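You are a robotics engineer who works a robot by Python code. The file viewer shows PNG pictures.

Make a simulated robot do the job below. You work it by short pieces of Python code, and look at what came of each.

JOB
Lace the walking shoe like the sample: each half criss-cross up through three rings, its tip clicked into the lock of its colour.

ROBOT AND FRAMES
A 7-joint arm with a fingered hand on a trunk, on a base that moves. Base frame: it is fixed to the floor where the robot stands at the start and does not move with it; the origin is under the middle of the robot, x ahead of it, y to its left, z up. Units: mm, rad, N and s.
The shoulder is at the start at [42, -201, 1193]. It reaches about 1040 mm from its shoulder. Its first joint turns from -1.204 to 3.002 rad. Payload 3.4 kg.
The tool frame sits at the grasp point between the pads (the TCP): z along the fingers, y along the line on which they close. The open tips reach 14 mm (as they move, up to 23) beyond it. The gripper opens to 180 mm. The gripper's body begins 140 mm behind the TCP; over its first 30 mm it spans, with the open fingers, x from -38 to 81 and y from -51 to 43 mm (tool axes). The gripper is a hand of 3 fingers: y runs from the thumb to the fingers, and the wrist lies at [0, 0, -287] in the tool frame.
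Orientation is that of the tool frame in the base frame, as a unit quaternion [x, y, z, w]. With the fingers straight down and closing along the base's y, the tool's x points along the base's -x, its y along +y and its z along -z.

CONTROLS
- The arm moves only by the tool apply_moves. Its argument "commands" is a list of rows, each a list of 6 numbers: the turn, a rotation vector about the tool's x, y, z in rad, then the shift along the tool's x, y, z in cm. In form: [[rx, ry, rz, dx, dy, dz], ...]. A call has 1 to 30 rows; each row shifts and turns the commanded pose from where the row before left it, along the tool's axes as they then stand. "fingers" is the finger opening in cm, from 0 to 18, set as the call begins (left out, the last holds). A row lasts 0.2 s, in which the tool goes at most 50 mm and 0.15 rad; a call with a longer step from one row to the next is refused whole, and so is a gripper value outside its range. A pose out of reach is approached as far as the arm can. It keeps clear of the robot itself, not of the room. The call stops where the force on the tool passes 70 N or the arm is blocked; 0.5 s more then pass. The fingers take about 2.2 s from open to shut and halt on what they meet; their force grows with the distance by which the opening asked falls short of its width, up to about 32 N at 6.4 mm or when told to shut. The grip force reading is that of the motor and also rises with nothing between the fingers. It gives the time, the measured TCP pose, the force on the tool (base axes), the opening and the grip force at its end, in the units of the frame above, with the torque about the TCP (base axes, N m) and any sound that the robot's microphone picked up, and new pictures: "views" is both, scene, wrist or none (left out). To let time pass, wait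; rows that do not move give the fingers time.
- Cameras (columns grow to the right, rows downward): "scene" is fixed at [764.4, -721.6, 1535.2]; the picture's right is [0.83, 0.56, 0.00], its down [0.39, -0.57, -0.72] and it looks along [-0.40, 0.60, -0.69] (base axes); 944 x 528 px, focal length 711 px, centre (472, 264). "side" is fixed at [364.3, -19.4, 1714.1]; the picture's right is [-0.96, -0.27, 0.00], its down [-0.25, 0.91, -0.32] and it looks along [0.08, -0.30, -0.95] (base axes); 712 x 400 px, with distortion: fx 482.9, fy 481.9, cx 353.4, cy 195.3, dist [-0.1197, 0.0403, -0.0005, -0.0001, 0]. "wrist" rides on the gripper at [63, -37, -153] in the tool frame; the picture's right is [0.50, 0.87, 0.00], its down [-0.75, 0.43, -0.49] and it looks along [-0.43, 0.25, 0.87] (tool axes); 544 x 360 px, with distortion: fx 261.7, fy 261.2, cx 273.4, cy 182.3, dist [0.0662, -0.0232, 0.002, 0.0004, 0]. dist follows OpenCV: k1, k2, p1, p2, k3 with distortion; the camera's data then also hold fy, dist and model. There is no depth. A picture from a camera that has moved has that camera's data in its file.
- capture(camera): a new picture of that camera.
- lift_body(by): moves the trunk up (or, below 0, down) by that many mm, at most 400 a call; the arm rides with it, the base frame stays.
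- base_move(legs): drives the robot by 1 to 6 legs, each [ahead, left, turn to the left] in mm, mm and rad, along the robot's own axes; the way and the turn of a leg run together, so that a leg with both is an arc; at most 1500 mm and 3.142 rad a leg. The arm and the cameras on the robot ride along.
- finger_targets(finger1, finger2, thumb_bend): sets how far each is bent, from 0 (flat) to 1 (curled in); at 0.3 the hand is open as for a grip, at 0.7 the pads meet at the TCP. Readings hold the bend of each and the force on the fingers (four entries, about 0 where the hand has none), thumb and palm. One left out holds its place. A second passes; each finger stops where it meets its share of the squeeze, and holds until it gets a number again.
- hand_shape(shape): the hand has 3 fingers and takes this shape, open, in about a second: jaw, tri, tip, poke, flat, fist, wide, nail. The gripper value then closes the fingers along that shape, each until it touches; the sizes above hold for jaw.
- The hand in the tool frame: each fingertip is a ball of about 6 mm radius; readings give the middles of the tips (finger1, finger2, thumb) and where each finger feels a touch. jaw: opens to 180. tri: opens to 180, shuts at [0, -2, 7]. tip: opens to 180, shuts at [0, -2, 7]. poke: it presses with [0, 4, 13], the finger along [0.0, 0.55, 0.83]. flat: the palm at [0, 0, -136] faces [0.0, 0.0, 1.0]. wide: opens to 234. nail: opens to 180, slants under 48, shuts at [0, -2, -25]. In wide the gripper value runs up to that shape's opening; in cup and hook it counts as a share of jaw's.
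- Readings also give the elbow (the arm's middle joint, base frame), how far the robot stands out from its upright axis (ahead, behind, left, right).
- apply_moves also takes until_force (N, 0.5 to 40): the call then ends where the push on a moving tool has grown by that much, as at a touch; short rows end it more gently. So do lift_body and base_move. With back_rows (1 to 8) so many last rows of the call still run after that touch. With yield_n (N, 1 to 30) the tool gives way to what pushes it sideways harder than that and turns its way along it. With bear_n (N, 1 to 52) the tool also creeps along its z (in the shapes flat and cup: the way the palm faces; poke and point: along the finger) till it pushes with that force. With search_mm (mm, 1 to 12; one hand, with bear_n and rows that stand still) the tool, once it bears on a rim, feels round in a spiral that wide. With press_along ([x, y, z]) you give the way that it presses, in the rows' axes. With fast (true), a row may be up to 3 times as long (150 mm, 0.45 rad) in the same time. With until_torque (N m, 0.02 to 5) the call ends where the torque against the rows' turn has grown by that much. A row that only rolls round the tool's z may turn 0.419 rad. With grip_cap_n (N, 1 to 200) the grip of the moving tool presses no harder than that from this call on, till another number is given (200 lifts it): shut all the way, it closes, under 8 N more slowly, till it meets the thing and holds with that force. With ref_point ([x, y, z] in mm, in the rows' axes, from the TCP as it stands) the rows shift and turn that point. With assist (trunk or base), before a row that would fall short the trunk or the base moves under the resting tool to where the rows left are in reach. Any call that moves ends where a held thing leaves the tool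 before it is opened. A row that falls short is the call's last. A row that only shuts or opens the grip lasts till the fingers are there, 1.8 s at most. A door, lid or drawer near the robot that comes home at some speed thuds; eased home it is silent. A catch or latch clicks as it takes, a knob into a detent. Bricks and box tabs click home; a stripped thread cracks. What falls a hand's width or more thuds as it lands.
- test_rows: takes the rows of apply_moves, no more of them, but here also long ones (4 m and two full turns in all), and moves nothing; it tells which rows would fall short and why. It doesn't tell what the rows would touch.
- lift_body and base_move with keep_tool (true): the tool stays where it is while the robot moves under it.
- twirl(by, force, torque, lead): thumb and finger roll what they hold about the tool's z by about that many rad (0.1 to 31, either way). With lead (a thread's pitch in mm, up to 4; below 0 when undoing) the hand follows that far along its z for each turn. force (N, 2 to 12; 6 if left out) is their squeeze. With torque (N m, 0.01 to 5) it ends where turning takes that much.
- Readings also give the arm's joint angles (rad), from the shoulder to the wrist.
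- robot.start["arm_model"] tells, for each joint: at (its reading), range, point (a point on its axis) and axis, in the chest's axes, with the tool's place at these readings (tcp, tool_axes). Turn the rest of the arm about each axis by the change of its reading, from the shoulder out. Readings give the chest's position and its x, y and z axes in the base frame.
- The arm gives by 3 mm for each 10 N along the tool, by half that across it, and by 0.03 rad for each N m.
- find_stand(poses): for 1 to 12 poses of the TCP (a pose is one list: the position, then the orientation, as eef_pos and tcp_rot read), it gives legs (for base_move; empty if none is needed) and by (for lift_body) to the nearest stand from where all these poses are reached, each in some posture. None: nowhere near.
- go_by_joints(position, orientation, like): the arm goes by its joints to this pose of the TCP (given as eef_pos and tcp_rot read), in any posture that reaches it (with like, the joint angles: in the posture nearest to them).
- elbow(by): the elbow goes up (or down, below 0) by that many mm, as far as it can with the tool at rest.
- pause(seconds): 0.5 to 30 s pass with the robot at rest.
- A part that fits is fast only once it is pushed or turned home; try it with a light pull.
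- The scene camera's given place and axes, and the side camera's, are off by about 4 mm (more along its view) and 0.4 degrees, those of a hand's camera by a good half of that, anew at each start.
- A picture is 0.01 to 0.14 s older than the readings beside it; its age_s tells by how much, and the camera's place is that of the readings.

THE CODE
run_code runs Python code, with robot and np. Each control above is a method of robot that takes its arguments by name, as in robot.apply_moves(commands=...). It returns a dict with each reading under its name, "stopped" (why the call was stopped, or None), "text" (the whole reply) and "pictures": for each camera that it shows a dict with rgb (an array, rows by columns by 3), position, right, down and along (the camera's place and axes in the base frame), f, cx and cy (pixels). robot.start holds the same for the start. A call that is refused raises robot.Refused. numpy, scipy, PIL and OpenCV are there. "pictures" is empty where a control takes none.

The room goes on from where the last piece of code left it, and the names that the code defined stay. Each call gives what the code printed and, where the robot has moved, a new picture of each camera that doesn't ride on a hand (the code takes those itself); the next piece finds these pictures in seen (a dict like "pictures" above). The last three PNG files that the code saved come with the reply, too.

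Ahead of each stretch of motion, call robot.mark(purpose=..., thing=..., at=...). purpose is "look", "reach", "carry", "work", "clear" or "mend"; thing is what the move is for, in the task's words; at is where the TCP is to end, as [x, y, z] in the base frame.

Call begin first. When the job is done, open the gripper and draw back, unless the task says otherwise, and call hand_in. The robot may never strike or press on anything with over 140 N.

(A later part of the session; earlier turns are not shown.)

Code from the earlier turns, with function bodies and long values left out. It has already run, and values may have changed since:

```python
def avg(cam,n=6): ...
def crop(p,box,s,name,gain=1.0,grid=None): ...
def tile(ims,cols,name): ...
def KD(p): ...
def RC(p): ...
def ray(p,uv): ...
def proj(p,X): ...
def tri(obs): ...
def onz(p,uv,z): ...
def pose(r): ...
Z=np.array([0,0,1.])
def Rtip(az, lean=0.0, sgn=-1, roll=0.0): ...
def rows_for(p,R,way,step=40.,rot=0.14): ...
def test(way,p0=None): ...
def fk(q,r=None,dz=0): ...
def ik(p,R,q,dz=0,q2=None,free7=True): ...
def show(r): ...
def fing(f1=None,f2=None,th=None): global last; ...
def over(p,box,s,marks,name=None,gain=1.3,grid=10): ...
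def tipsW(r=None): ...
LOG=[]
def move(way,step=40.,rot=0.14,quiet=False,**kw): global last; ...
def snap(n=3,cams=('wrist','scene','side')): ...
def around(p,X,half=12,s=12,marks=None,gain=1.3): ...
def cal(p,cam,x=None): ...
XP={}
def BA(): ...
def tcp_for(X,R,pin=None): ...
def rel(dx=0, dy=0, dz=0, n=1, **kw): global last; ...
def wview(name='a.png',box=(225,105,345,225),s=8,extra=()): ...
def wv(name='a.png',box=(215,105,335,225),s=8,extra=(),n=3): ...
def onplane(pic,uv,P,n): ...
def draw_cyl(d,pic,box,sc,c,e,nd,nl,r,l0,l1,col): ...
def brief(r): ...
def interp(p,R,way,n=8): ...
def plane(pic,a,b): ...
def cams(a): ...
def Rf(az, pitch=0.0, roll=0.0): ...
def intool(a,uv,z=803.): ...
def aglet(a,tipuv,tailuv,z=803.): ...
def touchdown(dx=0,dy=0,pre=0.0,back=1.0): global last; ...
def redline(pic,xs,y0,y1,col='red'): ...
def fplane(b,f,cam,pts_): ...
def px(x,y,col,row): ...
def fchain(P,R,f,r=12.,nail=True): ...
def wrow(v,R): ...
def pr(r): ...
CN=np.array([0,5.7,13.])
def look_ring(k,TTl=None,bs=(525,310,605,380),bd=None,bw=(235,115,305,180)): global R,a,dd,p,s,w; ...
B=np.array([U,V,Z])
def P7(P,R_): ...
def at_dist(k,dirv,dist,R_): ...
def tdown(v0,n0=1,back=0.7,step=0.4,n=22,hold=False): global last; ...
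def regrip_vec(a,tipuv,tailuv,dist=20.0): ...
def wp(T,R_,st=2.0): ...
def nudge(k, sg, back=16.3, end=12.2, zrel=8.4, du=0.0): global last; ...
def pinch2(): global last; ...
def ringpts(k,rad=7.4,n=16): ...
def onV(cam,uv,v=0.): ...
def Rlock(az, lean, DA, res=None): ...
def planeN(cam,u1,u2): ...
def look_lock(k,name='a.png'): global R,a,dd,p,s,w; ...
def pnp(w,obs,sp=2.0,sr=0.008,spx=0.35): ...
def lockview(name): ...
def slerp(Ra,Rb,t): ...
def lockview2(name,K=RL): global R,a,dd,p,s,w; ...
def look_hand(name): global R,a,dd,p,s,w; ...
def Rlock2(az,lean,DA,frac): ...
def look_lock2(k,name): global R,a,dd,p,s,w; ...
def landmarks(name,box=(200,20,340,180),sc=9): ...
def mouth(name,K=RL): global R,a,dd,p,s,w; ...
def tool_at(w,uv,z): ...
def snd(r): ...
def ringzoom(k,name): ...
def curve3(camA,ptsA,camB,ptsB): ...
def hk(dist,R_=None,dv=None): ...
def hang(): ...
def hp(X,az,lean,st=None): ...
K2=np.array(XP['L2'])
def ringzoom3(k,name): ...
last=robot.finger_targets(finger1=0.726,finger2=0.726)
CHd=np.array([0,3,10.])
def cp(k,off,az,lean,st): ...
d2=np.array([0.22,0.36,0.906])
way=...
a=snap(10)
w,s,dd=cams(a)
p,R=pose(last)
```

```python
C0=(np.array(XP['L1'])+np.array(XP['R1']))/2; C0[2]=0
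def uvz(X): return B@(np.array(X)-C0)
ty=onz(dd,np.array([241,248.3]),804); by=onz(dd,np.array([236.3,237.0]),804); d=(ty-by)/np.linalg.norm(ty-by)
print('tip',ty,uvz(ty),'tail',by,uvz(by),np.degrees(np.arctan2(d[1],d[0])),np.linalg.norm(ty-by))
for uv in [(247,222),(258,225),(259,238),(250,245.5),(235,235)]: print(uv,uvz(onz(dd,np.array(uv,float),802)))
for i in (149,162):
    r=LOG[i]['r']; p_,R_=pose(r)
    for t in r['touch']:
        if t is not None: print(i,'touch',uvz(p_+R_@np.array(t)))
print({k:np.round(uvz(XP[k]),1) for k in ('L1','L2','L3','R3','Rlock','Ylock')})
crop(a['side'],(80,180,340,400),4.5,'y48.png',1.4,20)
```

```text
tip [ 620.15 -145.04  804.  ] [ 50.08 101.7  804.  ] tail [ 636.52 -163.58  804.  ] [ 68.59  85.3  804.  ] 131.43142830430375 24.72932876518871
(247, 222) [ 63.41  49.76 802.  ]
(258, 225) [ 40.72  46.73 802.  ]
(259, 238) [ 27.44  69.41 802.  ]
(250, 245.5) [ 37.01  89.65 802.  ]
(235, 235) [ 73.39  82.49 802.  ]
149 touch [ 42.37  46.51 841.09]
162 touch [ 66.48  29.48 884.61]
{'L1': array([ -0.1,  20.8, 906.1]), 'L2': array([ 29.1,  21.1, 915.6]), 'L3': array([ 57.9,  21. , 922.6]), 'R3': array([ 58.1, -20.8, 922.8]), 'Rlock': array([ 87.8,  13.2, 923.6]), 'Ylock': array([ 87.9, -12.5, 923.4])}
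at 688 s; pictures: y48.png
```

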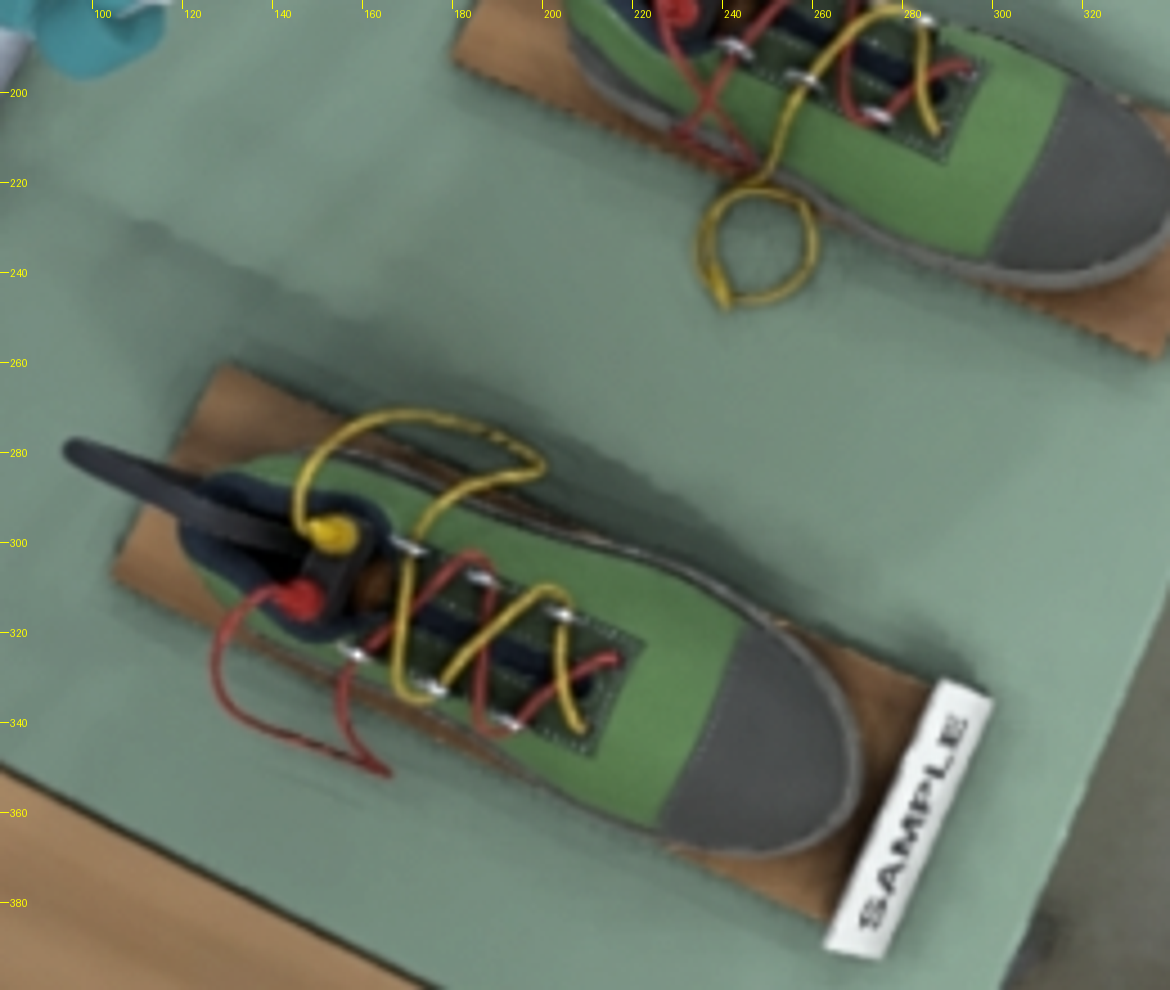

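```python
for uv,z in [((180,286),825),((200,294),825),((215,299),825),((230,305),825),((245,314),825),((260,319),812),((285,330),812),((200,283),850),((170,272),940)]: print(uv,uvz(onz(dd,np.array(uv,float),z)))
kn=[np.array([47,27,-66.]),np.array([-47,27,-66.])]; mid=[np.array([35.7,26.3,-24.7]),np.array([-35.7,26.3,-24.7])]
pin=ty-d*18
for az,lean,roll in [(131,2,0),(131,2,5),(131,2,-5),(122,3,0),(115,3,0),(110,4,0)]:
    R_=Rtip(az,lean,roll=roll); G=pin-R_@CN; G[2]=817
    print(az,lean,roll,'knuckle',np.round(uvz(G+R_@kn[1])-[0,8.5,0],1),'mid',np.round(uvz(G+R_@mid[1]),1),'thumb',np.round(uvz(G+R_@np.array([0,-115,-1.])),1))
```

```text
(180, 286) [117.22 213.13 825.  ]
(200, 294) [ 75.66 211.04 825.  ]
(215, 299) [ 45.77 207.95 825.  ]
(230, 305) [ 15.37 206.57 825.  ]
(245, 314) [-17.07 210.12 825.  ]
(260, 319) [-43.47 207.44 812.  ]
(285, 330) [-93.91 207.17 812.  ]
(200, 283) [ 76.51 193.1  850.  ]
(170, 272) [ 99.67 197.5  940.  ]
131 2 0 knuckle [ 50.   30.2 882. ] mid [ 56.   48.6 840.8] thumb [-25.8 170.1 822. ]
131 2 5 knuckle [ 54.7  35.4 885.9] mid [ 58.2  51.1 843.8] thumb [-24.7 171.3 822. ]
131 2 -5 knuckle [ 45.6  25.3 877.7] mid [ 53.9  46.3 837.6] thumb [-26.8 168.9 822. ]
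122 3 0 knuckle [ 43.1  31.9 881.5] mid [ 50.   49.8 840.3] thumb [-11.9 182.8 824. ]
115 3 0 knuckle [ 37.2  34.8 881.5] mid [ 45.3  51.7 840.3] thumb [ -0.  191.3 824. ]
110 4 0 knuckle [ 33.9  36.1 881. ] mid [ 42.3  52.9 839.8] thumb [  9.3 196.1 826. ]
at 688 s; pictures: none, as the robot has not moved
```

```python
Rp=Rtip(120,3,roll=3); G=pin-Rp@CN; G[2]=817
robot.mark(purpose='mend',thing='yellow tip fallen in the left lane',at=[float(x) for x in G])
last=robot.finger_targets(finger1=0.683,finger2=0.683)
way=[(np.array([655,-130,1120.]),Rtip(98,16)),(G+np.array([2,3,190]),Rtip(118,6,roll=3)),(G+np.array([0,2,90]),Rp),(G+Z*35,Rp,15)]
move(way,step=32,rot=0.13,quiet=True); pr(last)
a=snap(8); w,s,dd=cams(a); p,R=pose(last)
tile([over(w,(235,100,335,190),10,[(ty,0.4),(by,0.4)],None,1.5,10),crop(a['wrist'],(0,0,544,360),1.7,None,1.3,50)],2,'y49.png')
```

```text
err [ 0.94 -0.76  1.4 ] [-0.07 -0.01 -0.46]
t 692.9 None fingers pos [631.1, -154.6, 853.4] ff [0.0, 0.0, 0.0] gf 0.1 tips [[9.3, 5.1, 6.9], [-9.0, 5.9, 6.9], [0.1, -115.1, -1.0]] touch None
at 693 s; pictures: scene, side, y49.png
```

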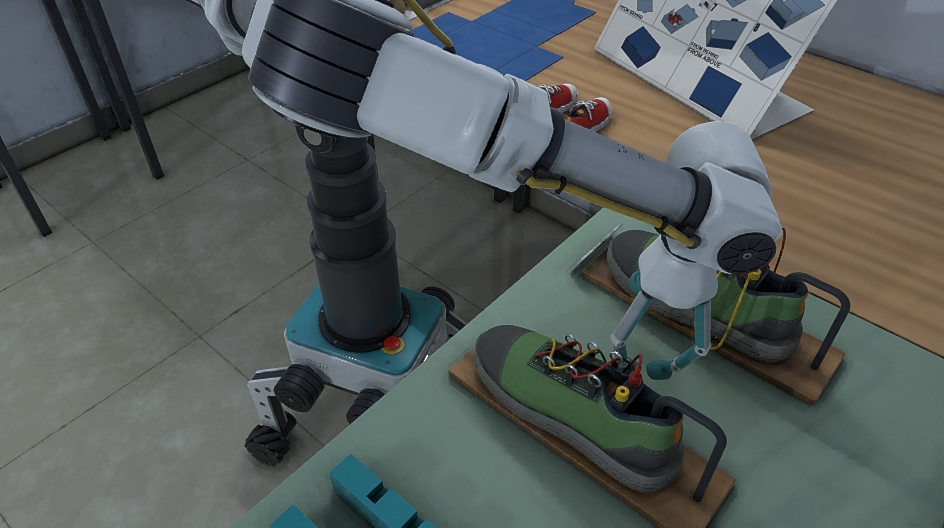

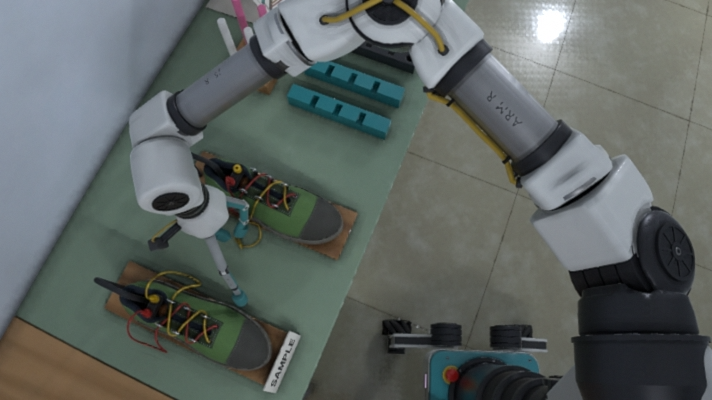

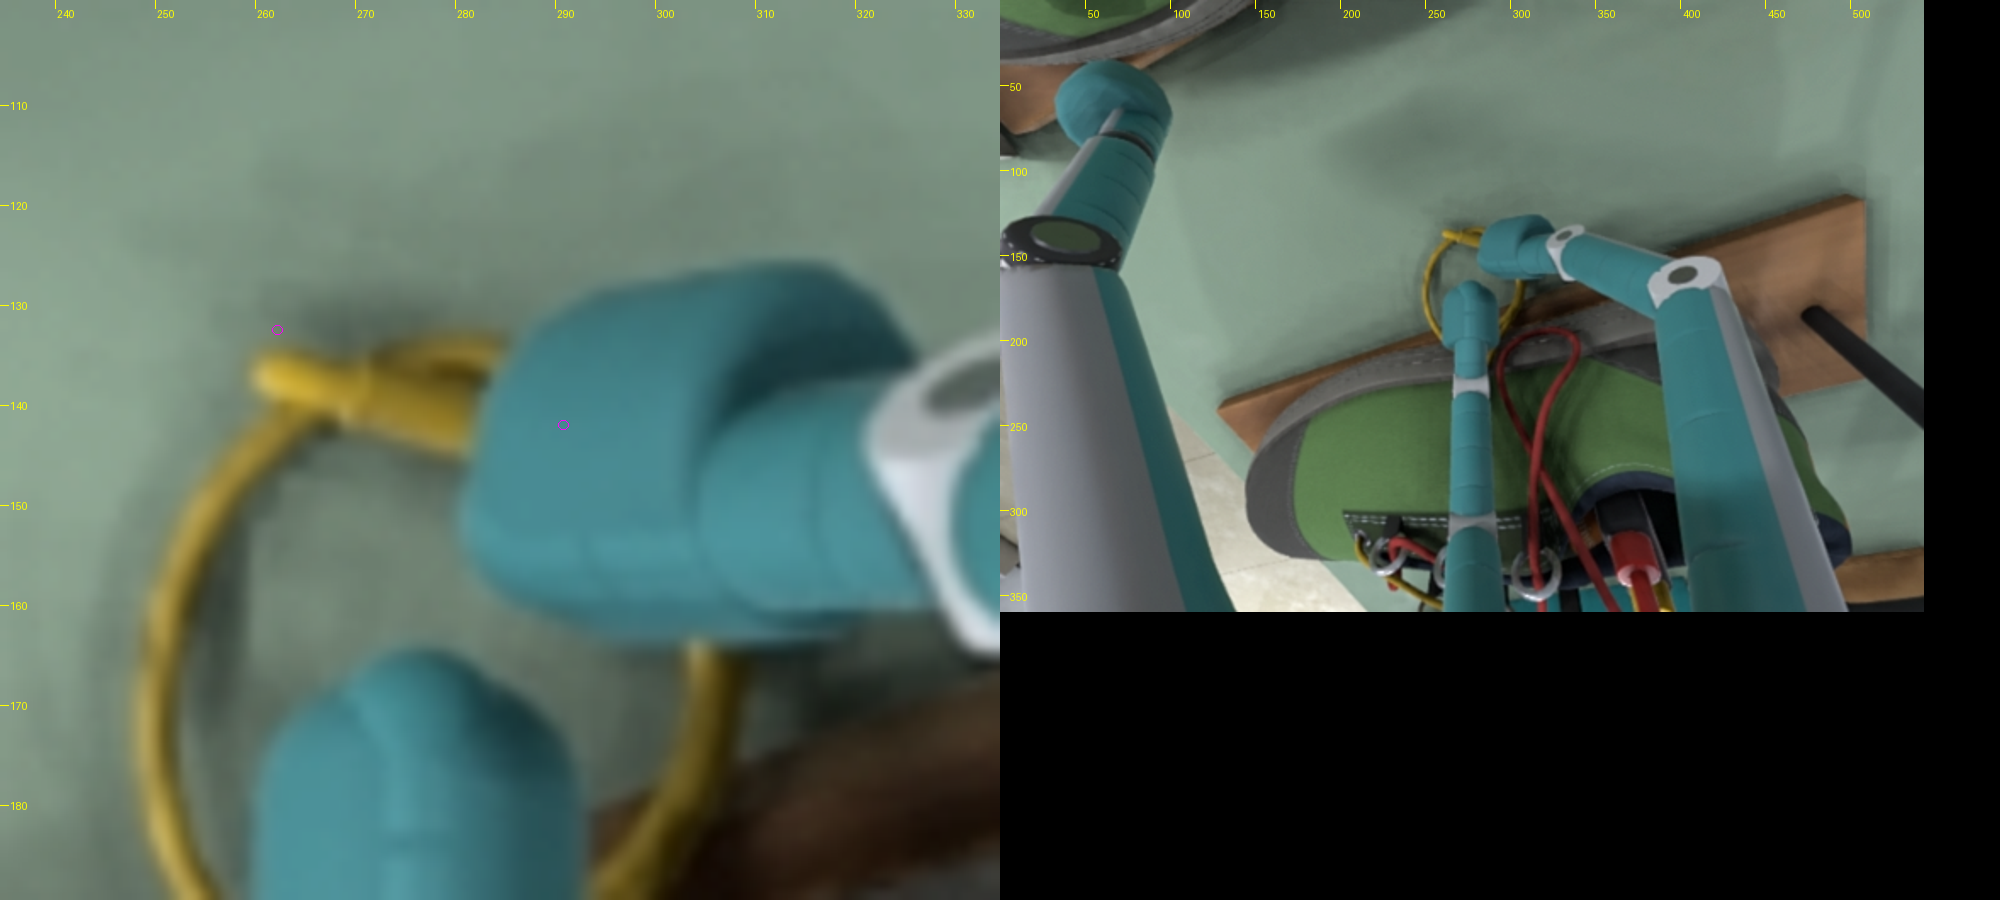

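```python
aprev=LOG[-2]; ddp=cal(aprev['side'],'side')
for nm,uw,ud in [('tip',(259.8,136.3),(241,248.3)),('ball',(262,137),(240.6,247.2))]:
    X,e=tri([(w,np.array(uw)),(ddp,np.array(ud))]); print(nm,X,uvz(X),e)
for z in (803,806,809,812):
    t_=onz(w,np.array([259.8,136.3]),z); b_=onz(w,np.array([281,142.2]),z); dd_=t_-b_
    print(z,uvz(t_),uvz(b_),np.degrees(np.arctan2(dd_[1],dd_[0])),proj(ddp,t_),proj(ddp,t_-dd_/np.linalg.norm(dd_)*24.5))
for uv in [(284,134.6),(277,134.8),(264,141),(254,152),(250,170)]: print(uv,uvz(onz(w,np.array(uv,float),801.5)),proj(ddp,onz(w,np.array(uv,float),801.5)))
tile([crop(aprev['side'],(228,216,266,254),24,None,1.6,5),crop(a['wrist'],(250,120,300,160),18,None,1.6,5)],2,'y50.png')
```

```text
tip [ 618.5  -144.65  810.31] [ 48.39 101.88 810.31] [array([-0.42, -0.49]), array([ 0.02, -0.26])]
ball [ 619.83 -146.18  810.55] [ 49.9  100.52 810.55] [array([-0.21, -0.25]), array([ 0.01, -0.13])]
803 [ 46.58  99.19 803.  ] [ 60.79  87.85 803.  ] 134.3573700561341 [243.3  247.94] [238.04 237.04]
806 [ 47.38 100.09 806.  ] [ 61.38  88.92 806.  ] 134.35737005613427 [242.39 247.87] [237.12 236.94]
809 [ 48.18 100.99 809.  ] [ 61.97  89.98 809.  ] 134.3573700561342 [241.47 247.81] [236.2  236.84]
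812 [ 48.98 101.89 812.  ] [ 62.56  91.05 812.  ] 134.35737005613413 [240.55 247.74] [235.27 236.74]
(284, 134.6) [ 65.35  92.53 801.5 ] [236.4  241.27]
(277, 134.8) [ 59.95  94.55 801.5 ] [238.4  243.28]
(264, 141) [ 47.7   93.65 801.5 ] [244.22 245.29]
(254, 152) [ 35.48  87.74 801.5 ] [251.2  244.97]
(250, 170) [ 24.45  73.22 801.5 ] [259.57 240.41]
at 693 s; pictures: y50.png
```

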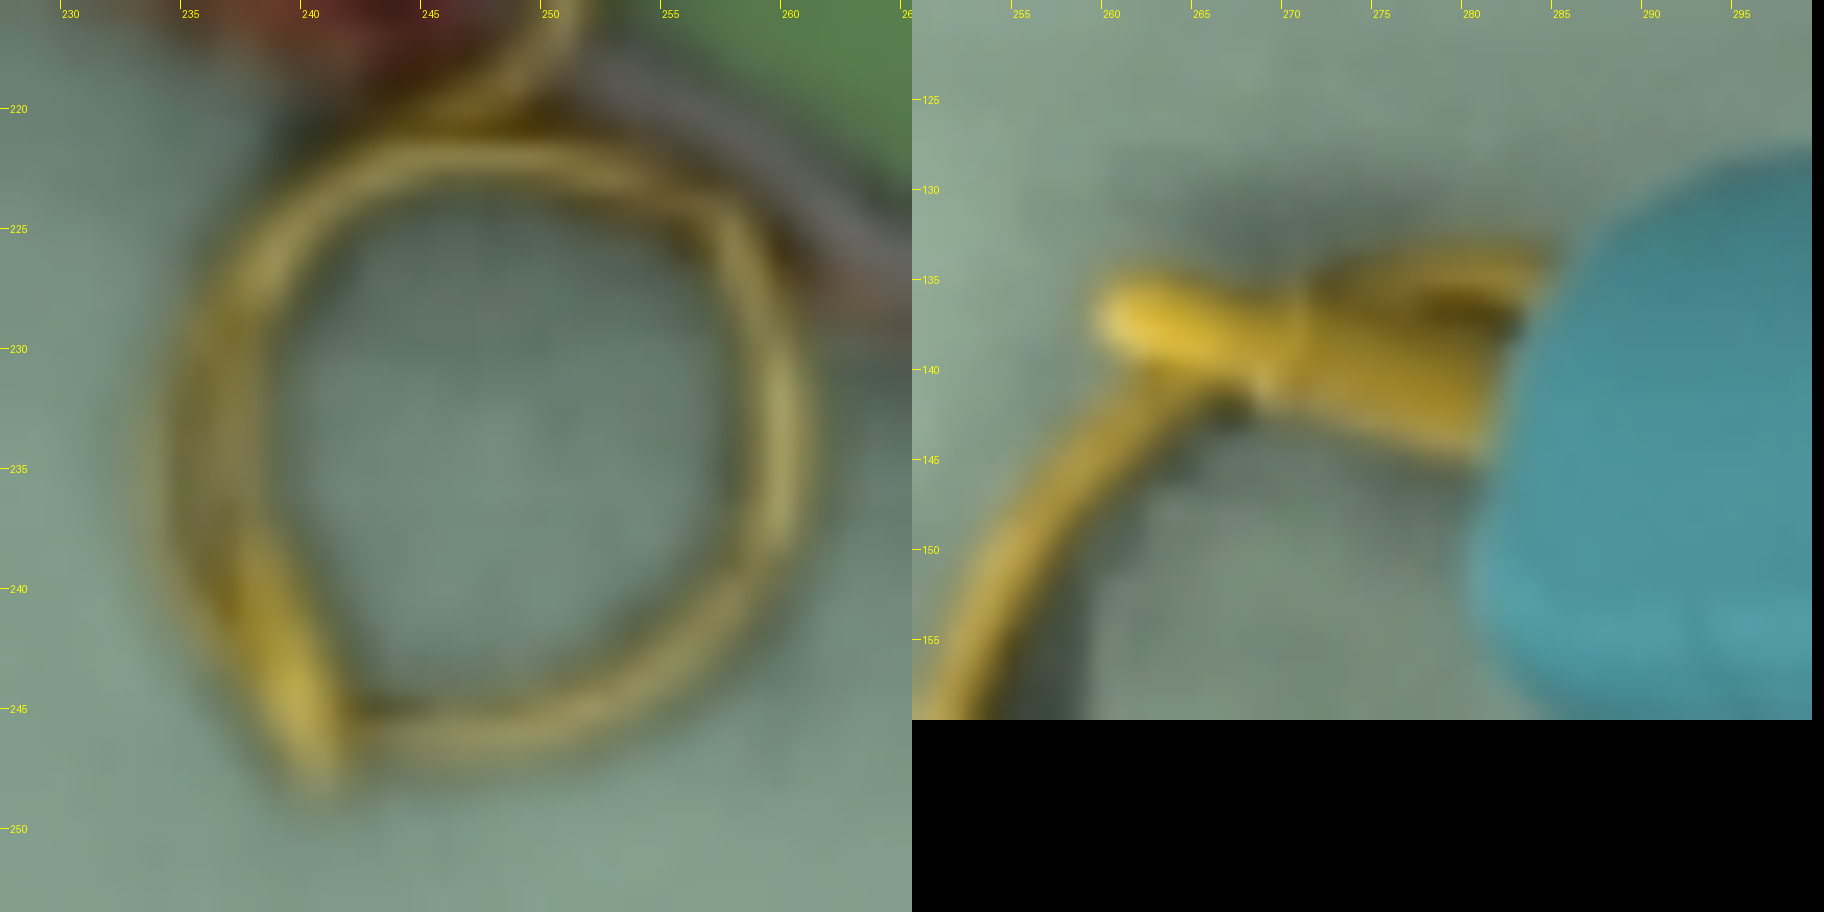

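```python
t_=onz(w,np.array([259.8,136.3]),806.5); b_=onz(w,np.array([281,142.2]),805.5); d=t_-b_; d[2]=0; d/=np.linalg.norm(d)
Rp=Rtip(122,3,roll=2); G=t_-d*18.0-Rp@CN; G[2]=823
print(uvz(G))
move([(G+Z*8,Rp,8),(G,Rp,3)],quiet=True,until_force=1.2); pr(last); print(last['force'])
a=snap(8); w,s,dd=cams(a); p,R=pose(last)
tile([crop(a['wrist'],(240,120,320,190),12,None,1.6,5),crop(a['scene'],(590,330,680,400),10,None,1.5,10)],2,'y51.png')
```

```text
[ 58.53  92.88 823.  ]
  err [0.94 0.52 0.1 ] [0.08 0.02 0.24]
t 694.8 None fingers pos [628.4, -154.3, 823.1] ff [0.0, 0.0, 0.1] gf 0.1 tips [[9.3, 5.1, 6.9], [-9.0, 5.9, 6.9], [0.1, -115.1, -1.0]] touch None
[-0.5, 0.4, 0.4]
at 695 s; pictures: scene, side, y51.png
```

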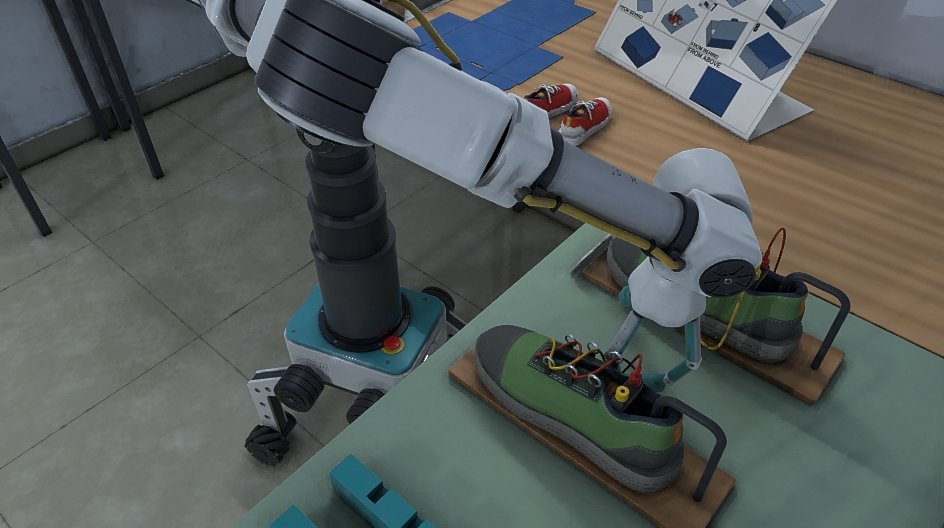

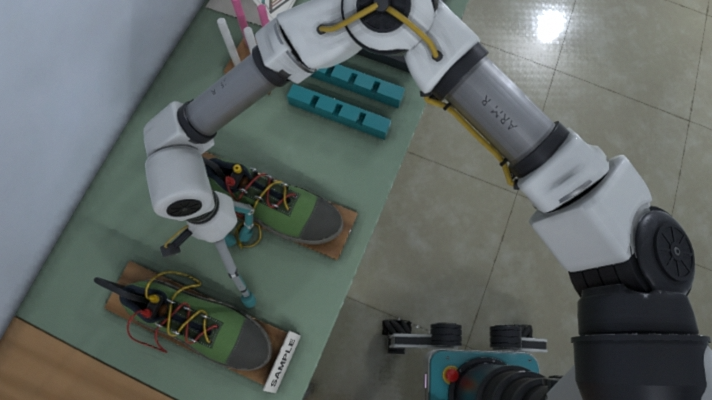

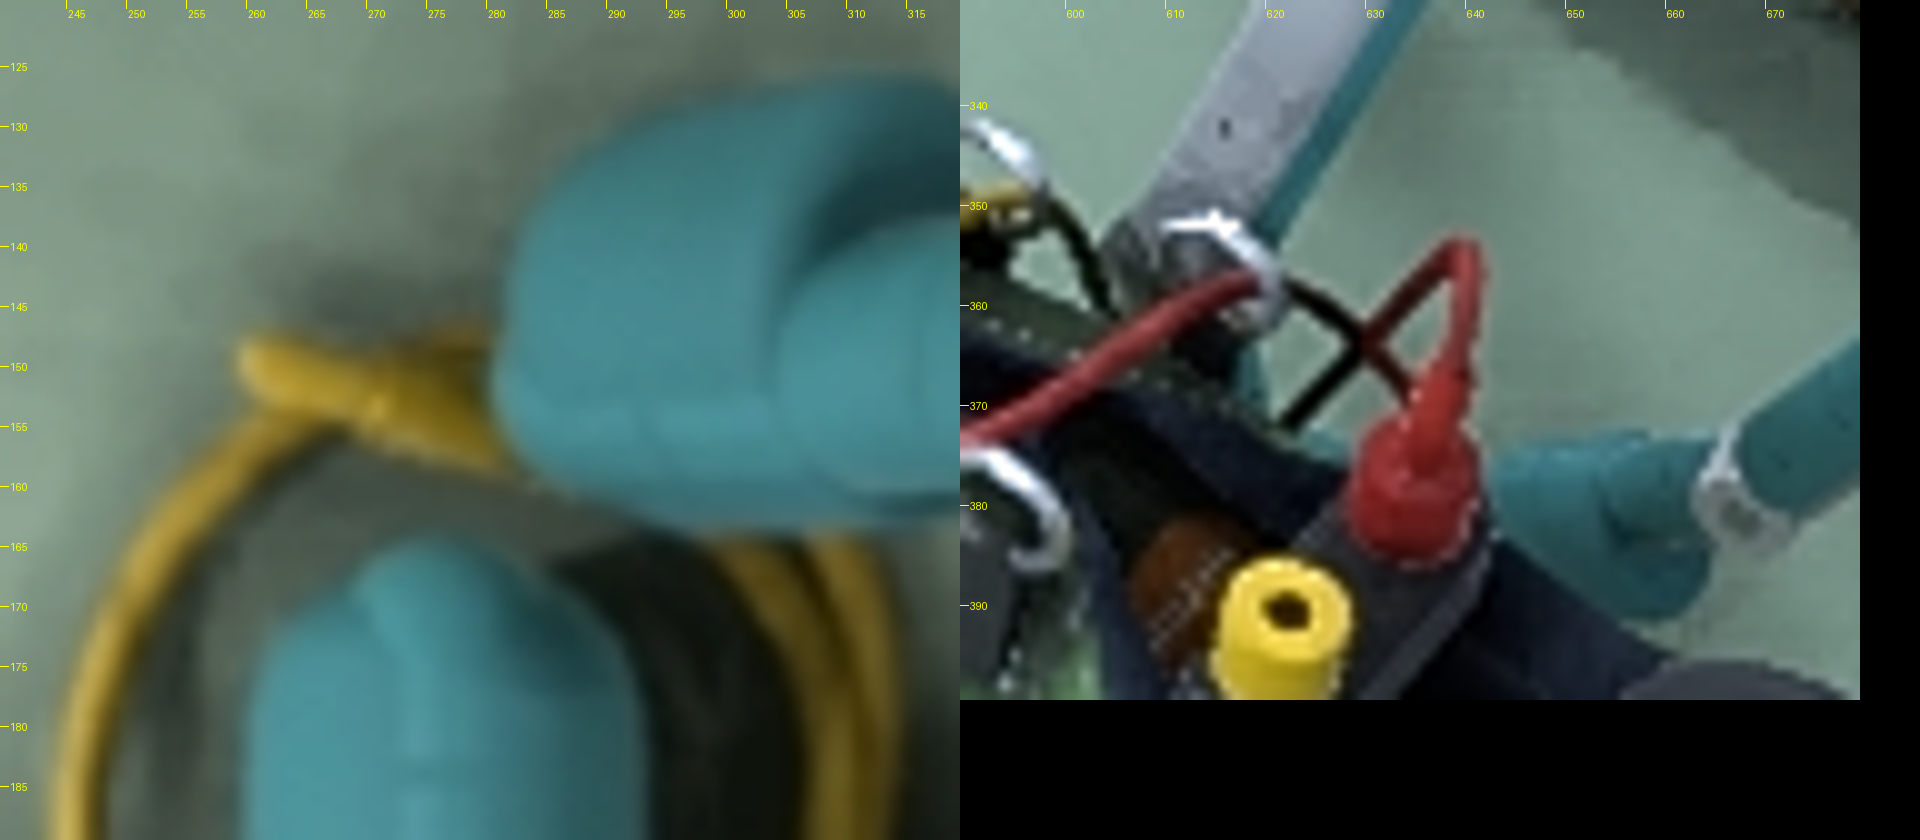

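```python
v0=-d*2.8+R@np.array([-0.5,0,0]); v0[2]=-1.5
tdown(v0,n0=3,back=0.3,n=18,hold=True); print(last['force'])
a=snap(8); w,s,dd=cams(a); p,R=pose(last)
tile([crop(a['wrist'],(240,120,320,190),12,None,1.6,5),crop(a['scene'],(590,330,680,400),10,None,1.5,10)],2,'y52.png')
```

```text
t 697.3 None fingers pos [628.9, -156.8, 821.3] ff [0.1, 0.1, 0.1] gf 0.1 tips [[9.3, 5.1, 6.9], [-8.5, 5.8, 6.6], [0.1, -115.1, -1.0]] touch None
['a touch in row 8; it went on from row 22']
[0.6, 0.1, -0.1]
at 697 s; pictures: scene, side, y52.png
```

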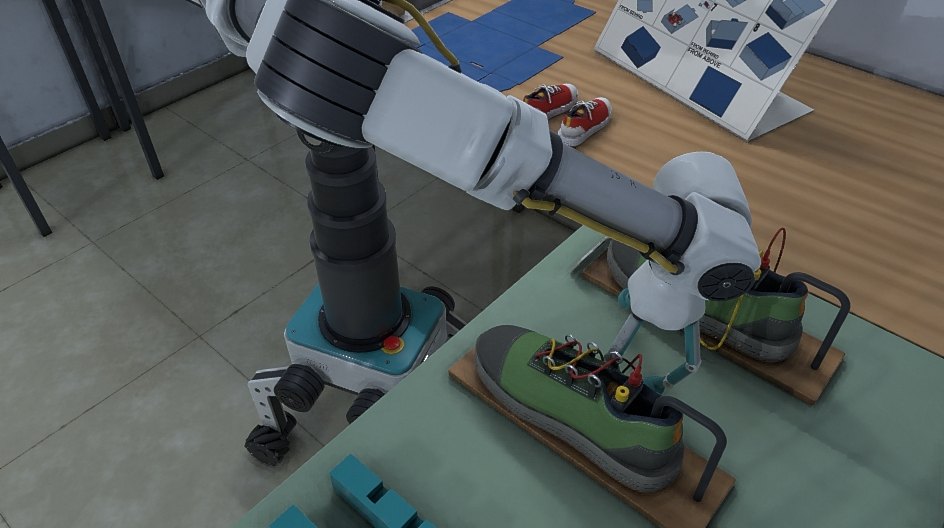

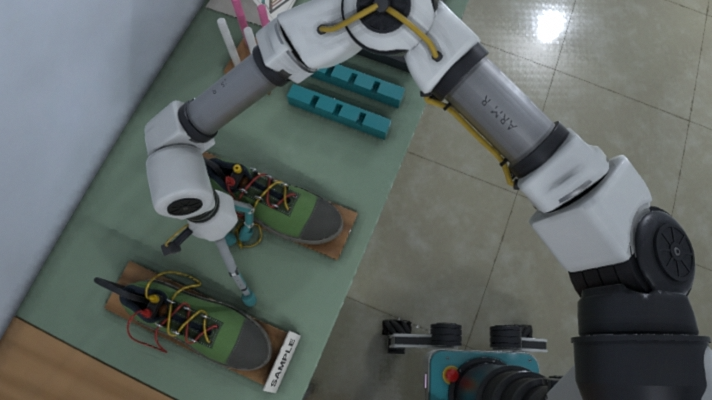

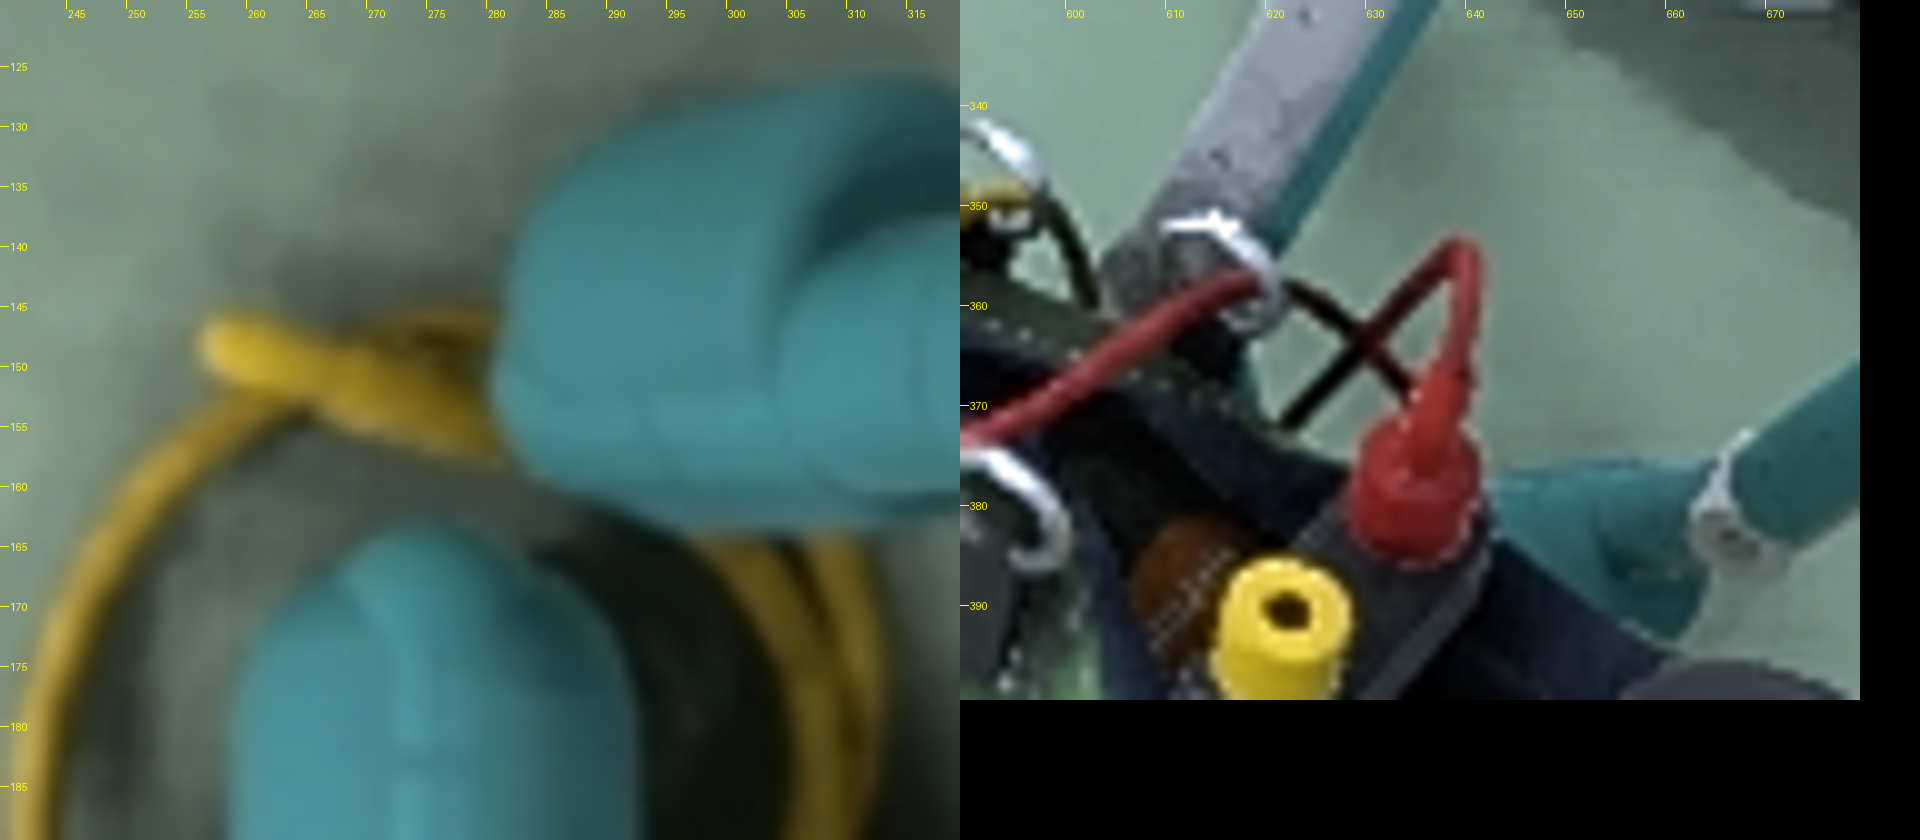

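```python
Rp=Rtip(121,1.5,roll=4.5); c0=p+R@CN+R@np.array([0.6,0,0])
move([(c0-Rp@CN,Rp)],rot=0.02,quiet=True); pr(last)
tdown([0,0,-0.5],n0=1,back=0.3,n=14,hold=True); print(last['force'])
a=snap(8); w,s,dd=cams(a); p,R=pose(last)
tile([crop(a['wrist'],(240,120,320,190),12,None,1.6,5),crop(a['scene'],(590,330,680,400),10,None,1.5,10)],2,'y53.png')
```

```text
err [-0.91  0.82 -1.2 ] [-0.11 -0.07  0.17]
t 698.4 None fingers pos [628.9, -155.0, 819.9] ff [0.0, 0.0, 0.0] gf 0.0 tips [[9.3, 5.1, 6.9], [-8.5, 5.8, 6.6], [0.1, -115.1, -1.0]] touch None
t 701.7 None fingers pos [630.4, -156.4, 816.1] ff [0.1, 0.1, 0.1] gf 0.0 tips [[9.3, 5.1, 6.9], [-8.5, 5.8, 6.6], [0.1, -115.1, -1.0]] touch None
[]
[0.3, -0.5, 1.5]
at 702 s; pictures: scene, side, y53.png
```

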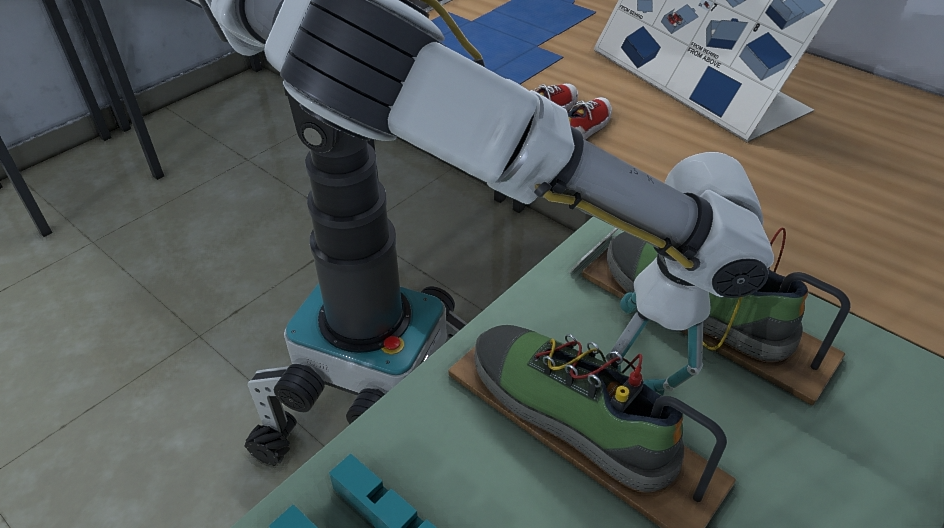

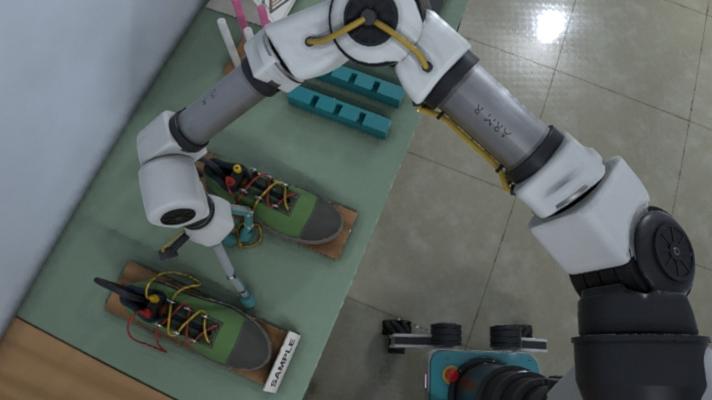

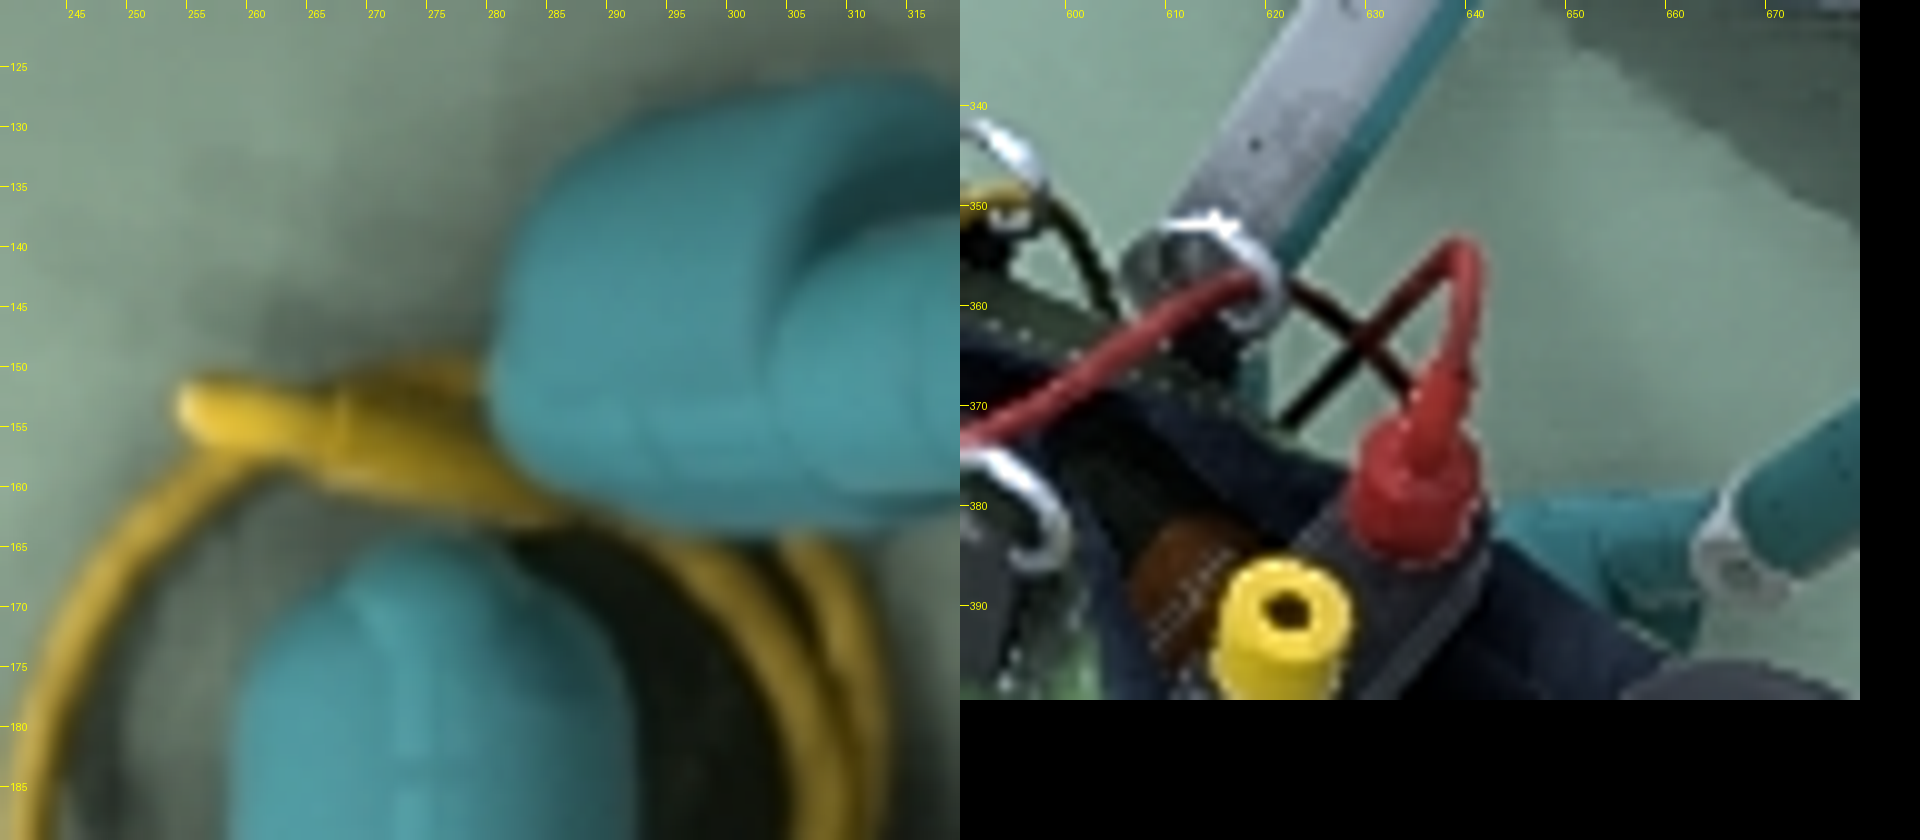

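```python
last=robot.finger_targets(finger1=0.70,finger2=0.70); pr(last)
last=robot.finger_targets(finger1=0.727,finger2=0.727); pr(last); print(last['force'])
a=snap(8); w,s,dd=cams(a); p,R=pose(last)
crop(a['wrist'],(240,120,320,190),12,'y54.png',1.6,5)
```

```text
t 703.1 None fingers pos [630.7, -156.6, 817.0] ff [1.0, 1.6, 0.0] gf 1.2 tips [[5.9, 2.4, 8.0], [-4.6, 4.1, 7.1], [0.1, -115.1, -1.0]] touch [[2.0, 2.7, 10.5], [-1.2, 3.2, 10.8], None]
t 704.1 None fingers pos [630.4, -156.2, 815.5] ff [0.8, 3.5, 0.1] gf 2.3 tips [[4.1, 1.4, 6.1], [-6.2, -0.3, 6.9], [0.1, -115.1, -1.0]] touch [[1.0, -0.6, 10.6], [-3.1, 1.2, 10.8], None]
[-0.1, -0.1, 0.8]
at 704 s; pictures: scene, side, y54.png
```

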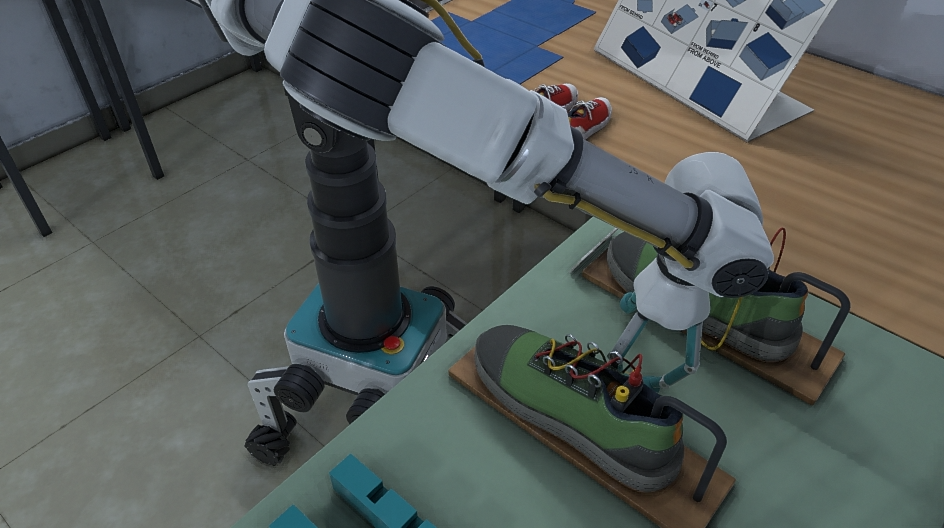

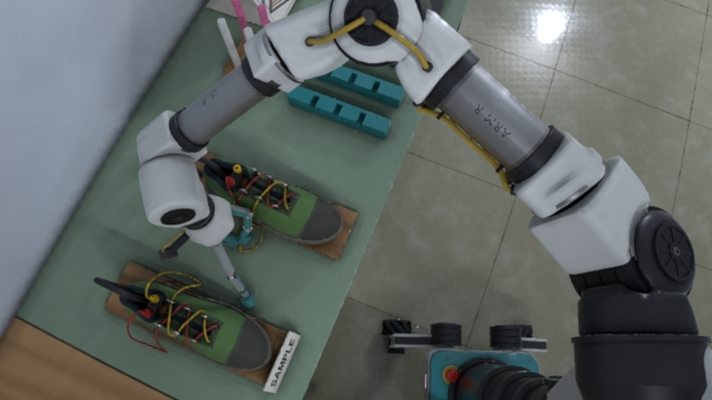

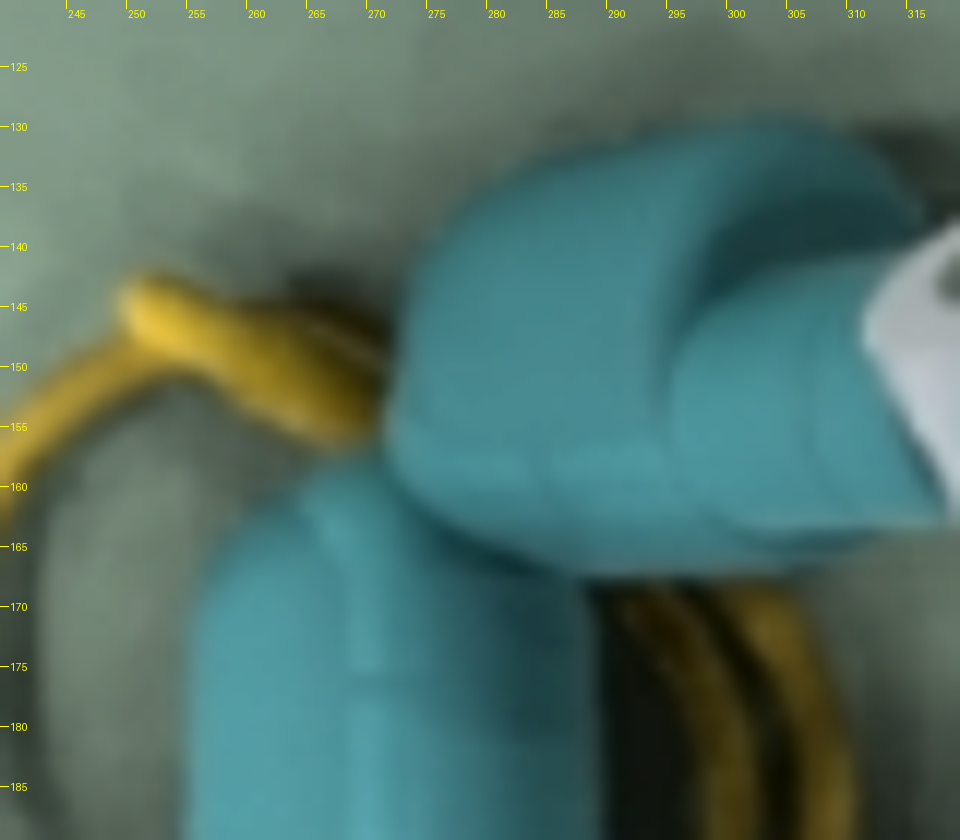

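```python
last=robot.finger_targets(finger1=0.69,finger2=0.69); pr(last)
p,R=pose(last); t_=-R[:,1].copy(); t_[2]=0; t_/=np.linalg.norm(t_)
last=robot.apply_moves(commands=[wrow(Z*0.8+t_*0.8,R)]*2+[[0]*6]); pr(last)
a=snap(6); w,s,dd=cams(a); p,R=pose(last)
crop(a['wrist'],(240,120,320,190),12,'y55.png',1.6,5)
```

```text
t 705.2 None fingers pos [630.6, -156.3, 815.3] ff [0.1, 0.1, 0.1] gf 0.0 tips [[6.3, 2.1, 7.1], [-8.6, 3.0, 7.7], [0.1, -115.1, -1.0]] touch None
t 706.4 None fingers pos [628.5, -155.7, 818.0] ff [0.0, 0.1, 0.0] gf 0.0 tips [[6.5, 4.6, 6.8], [-7.5, 3.4, 8.2], [0.1, -115.1, -1.0]] touch None
at 706 s; pictures: scene, side, y55.png
```

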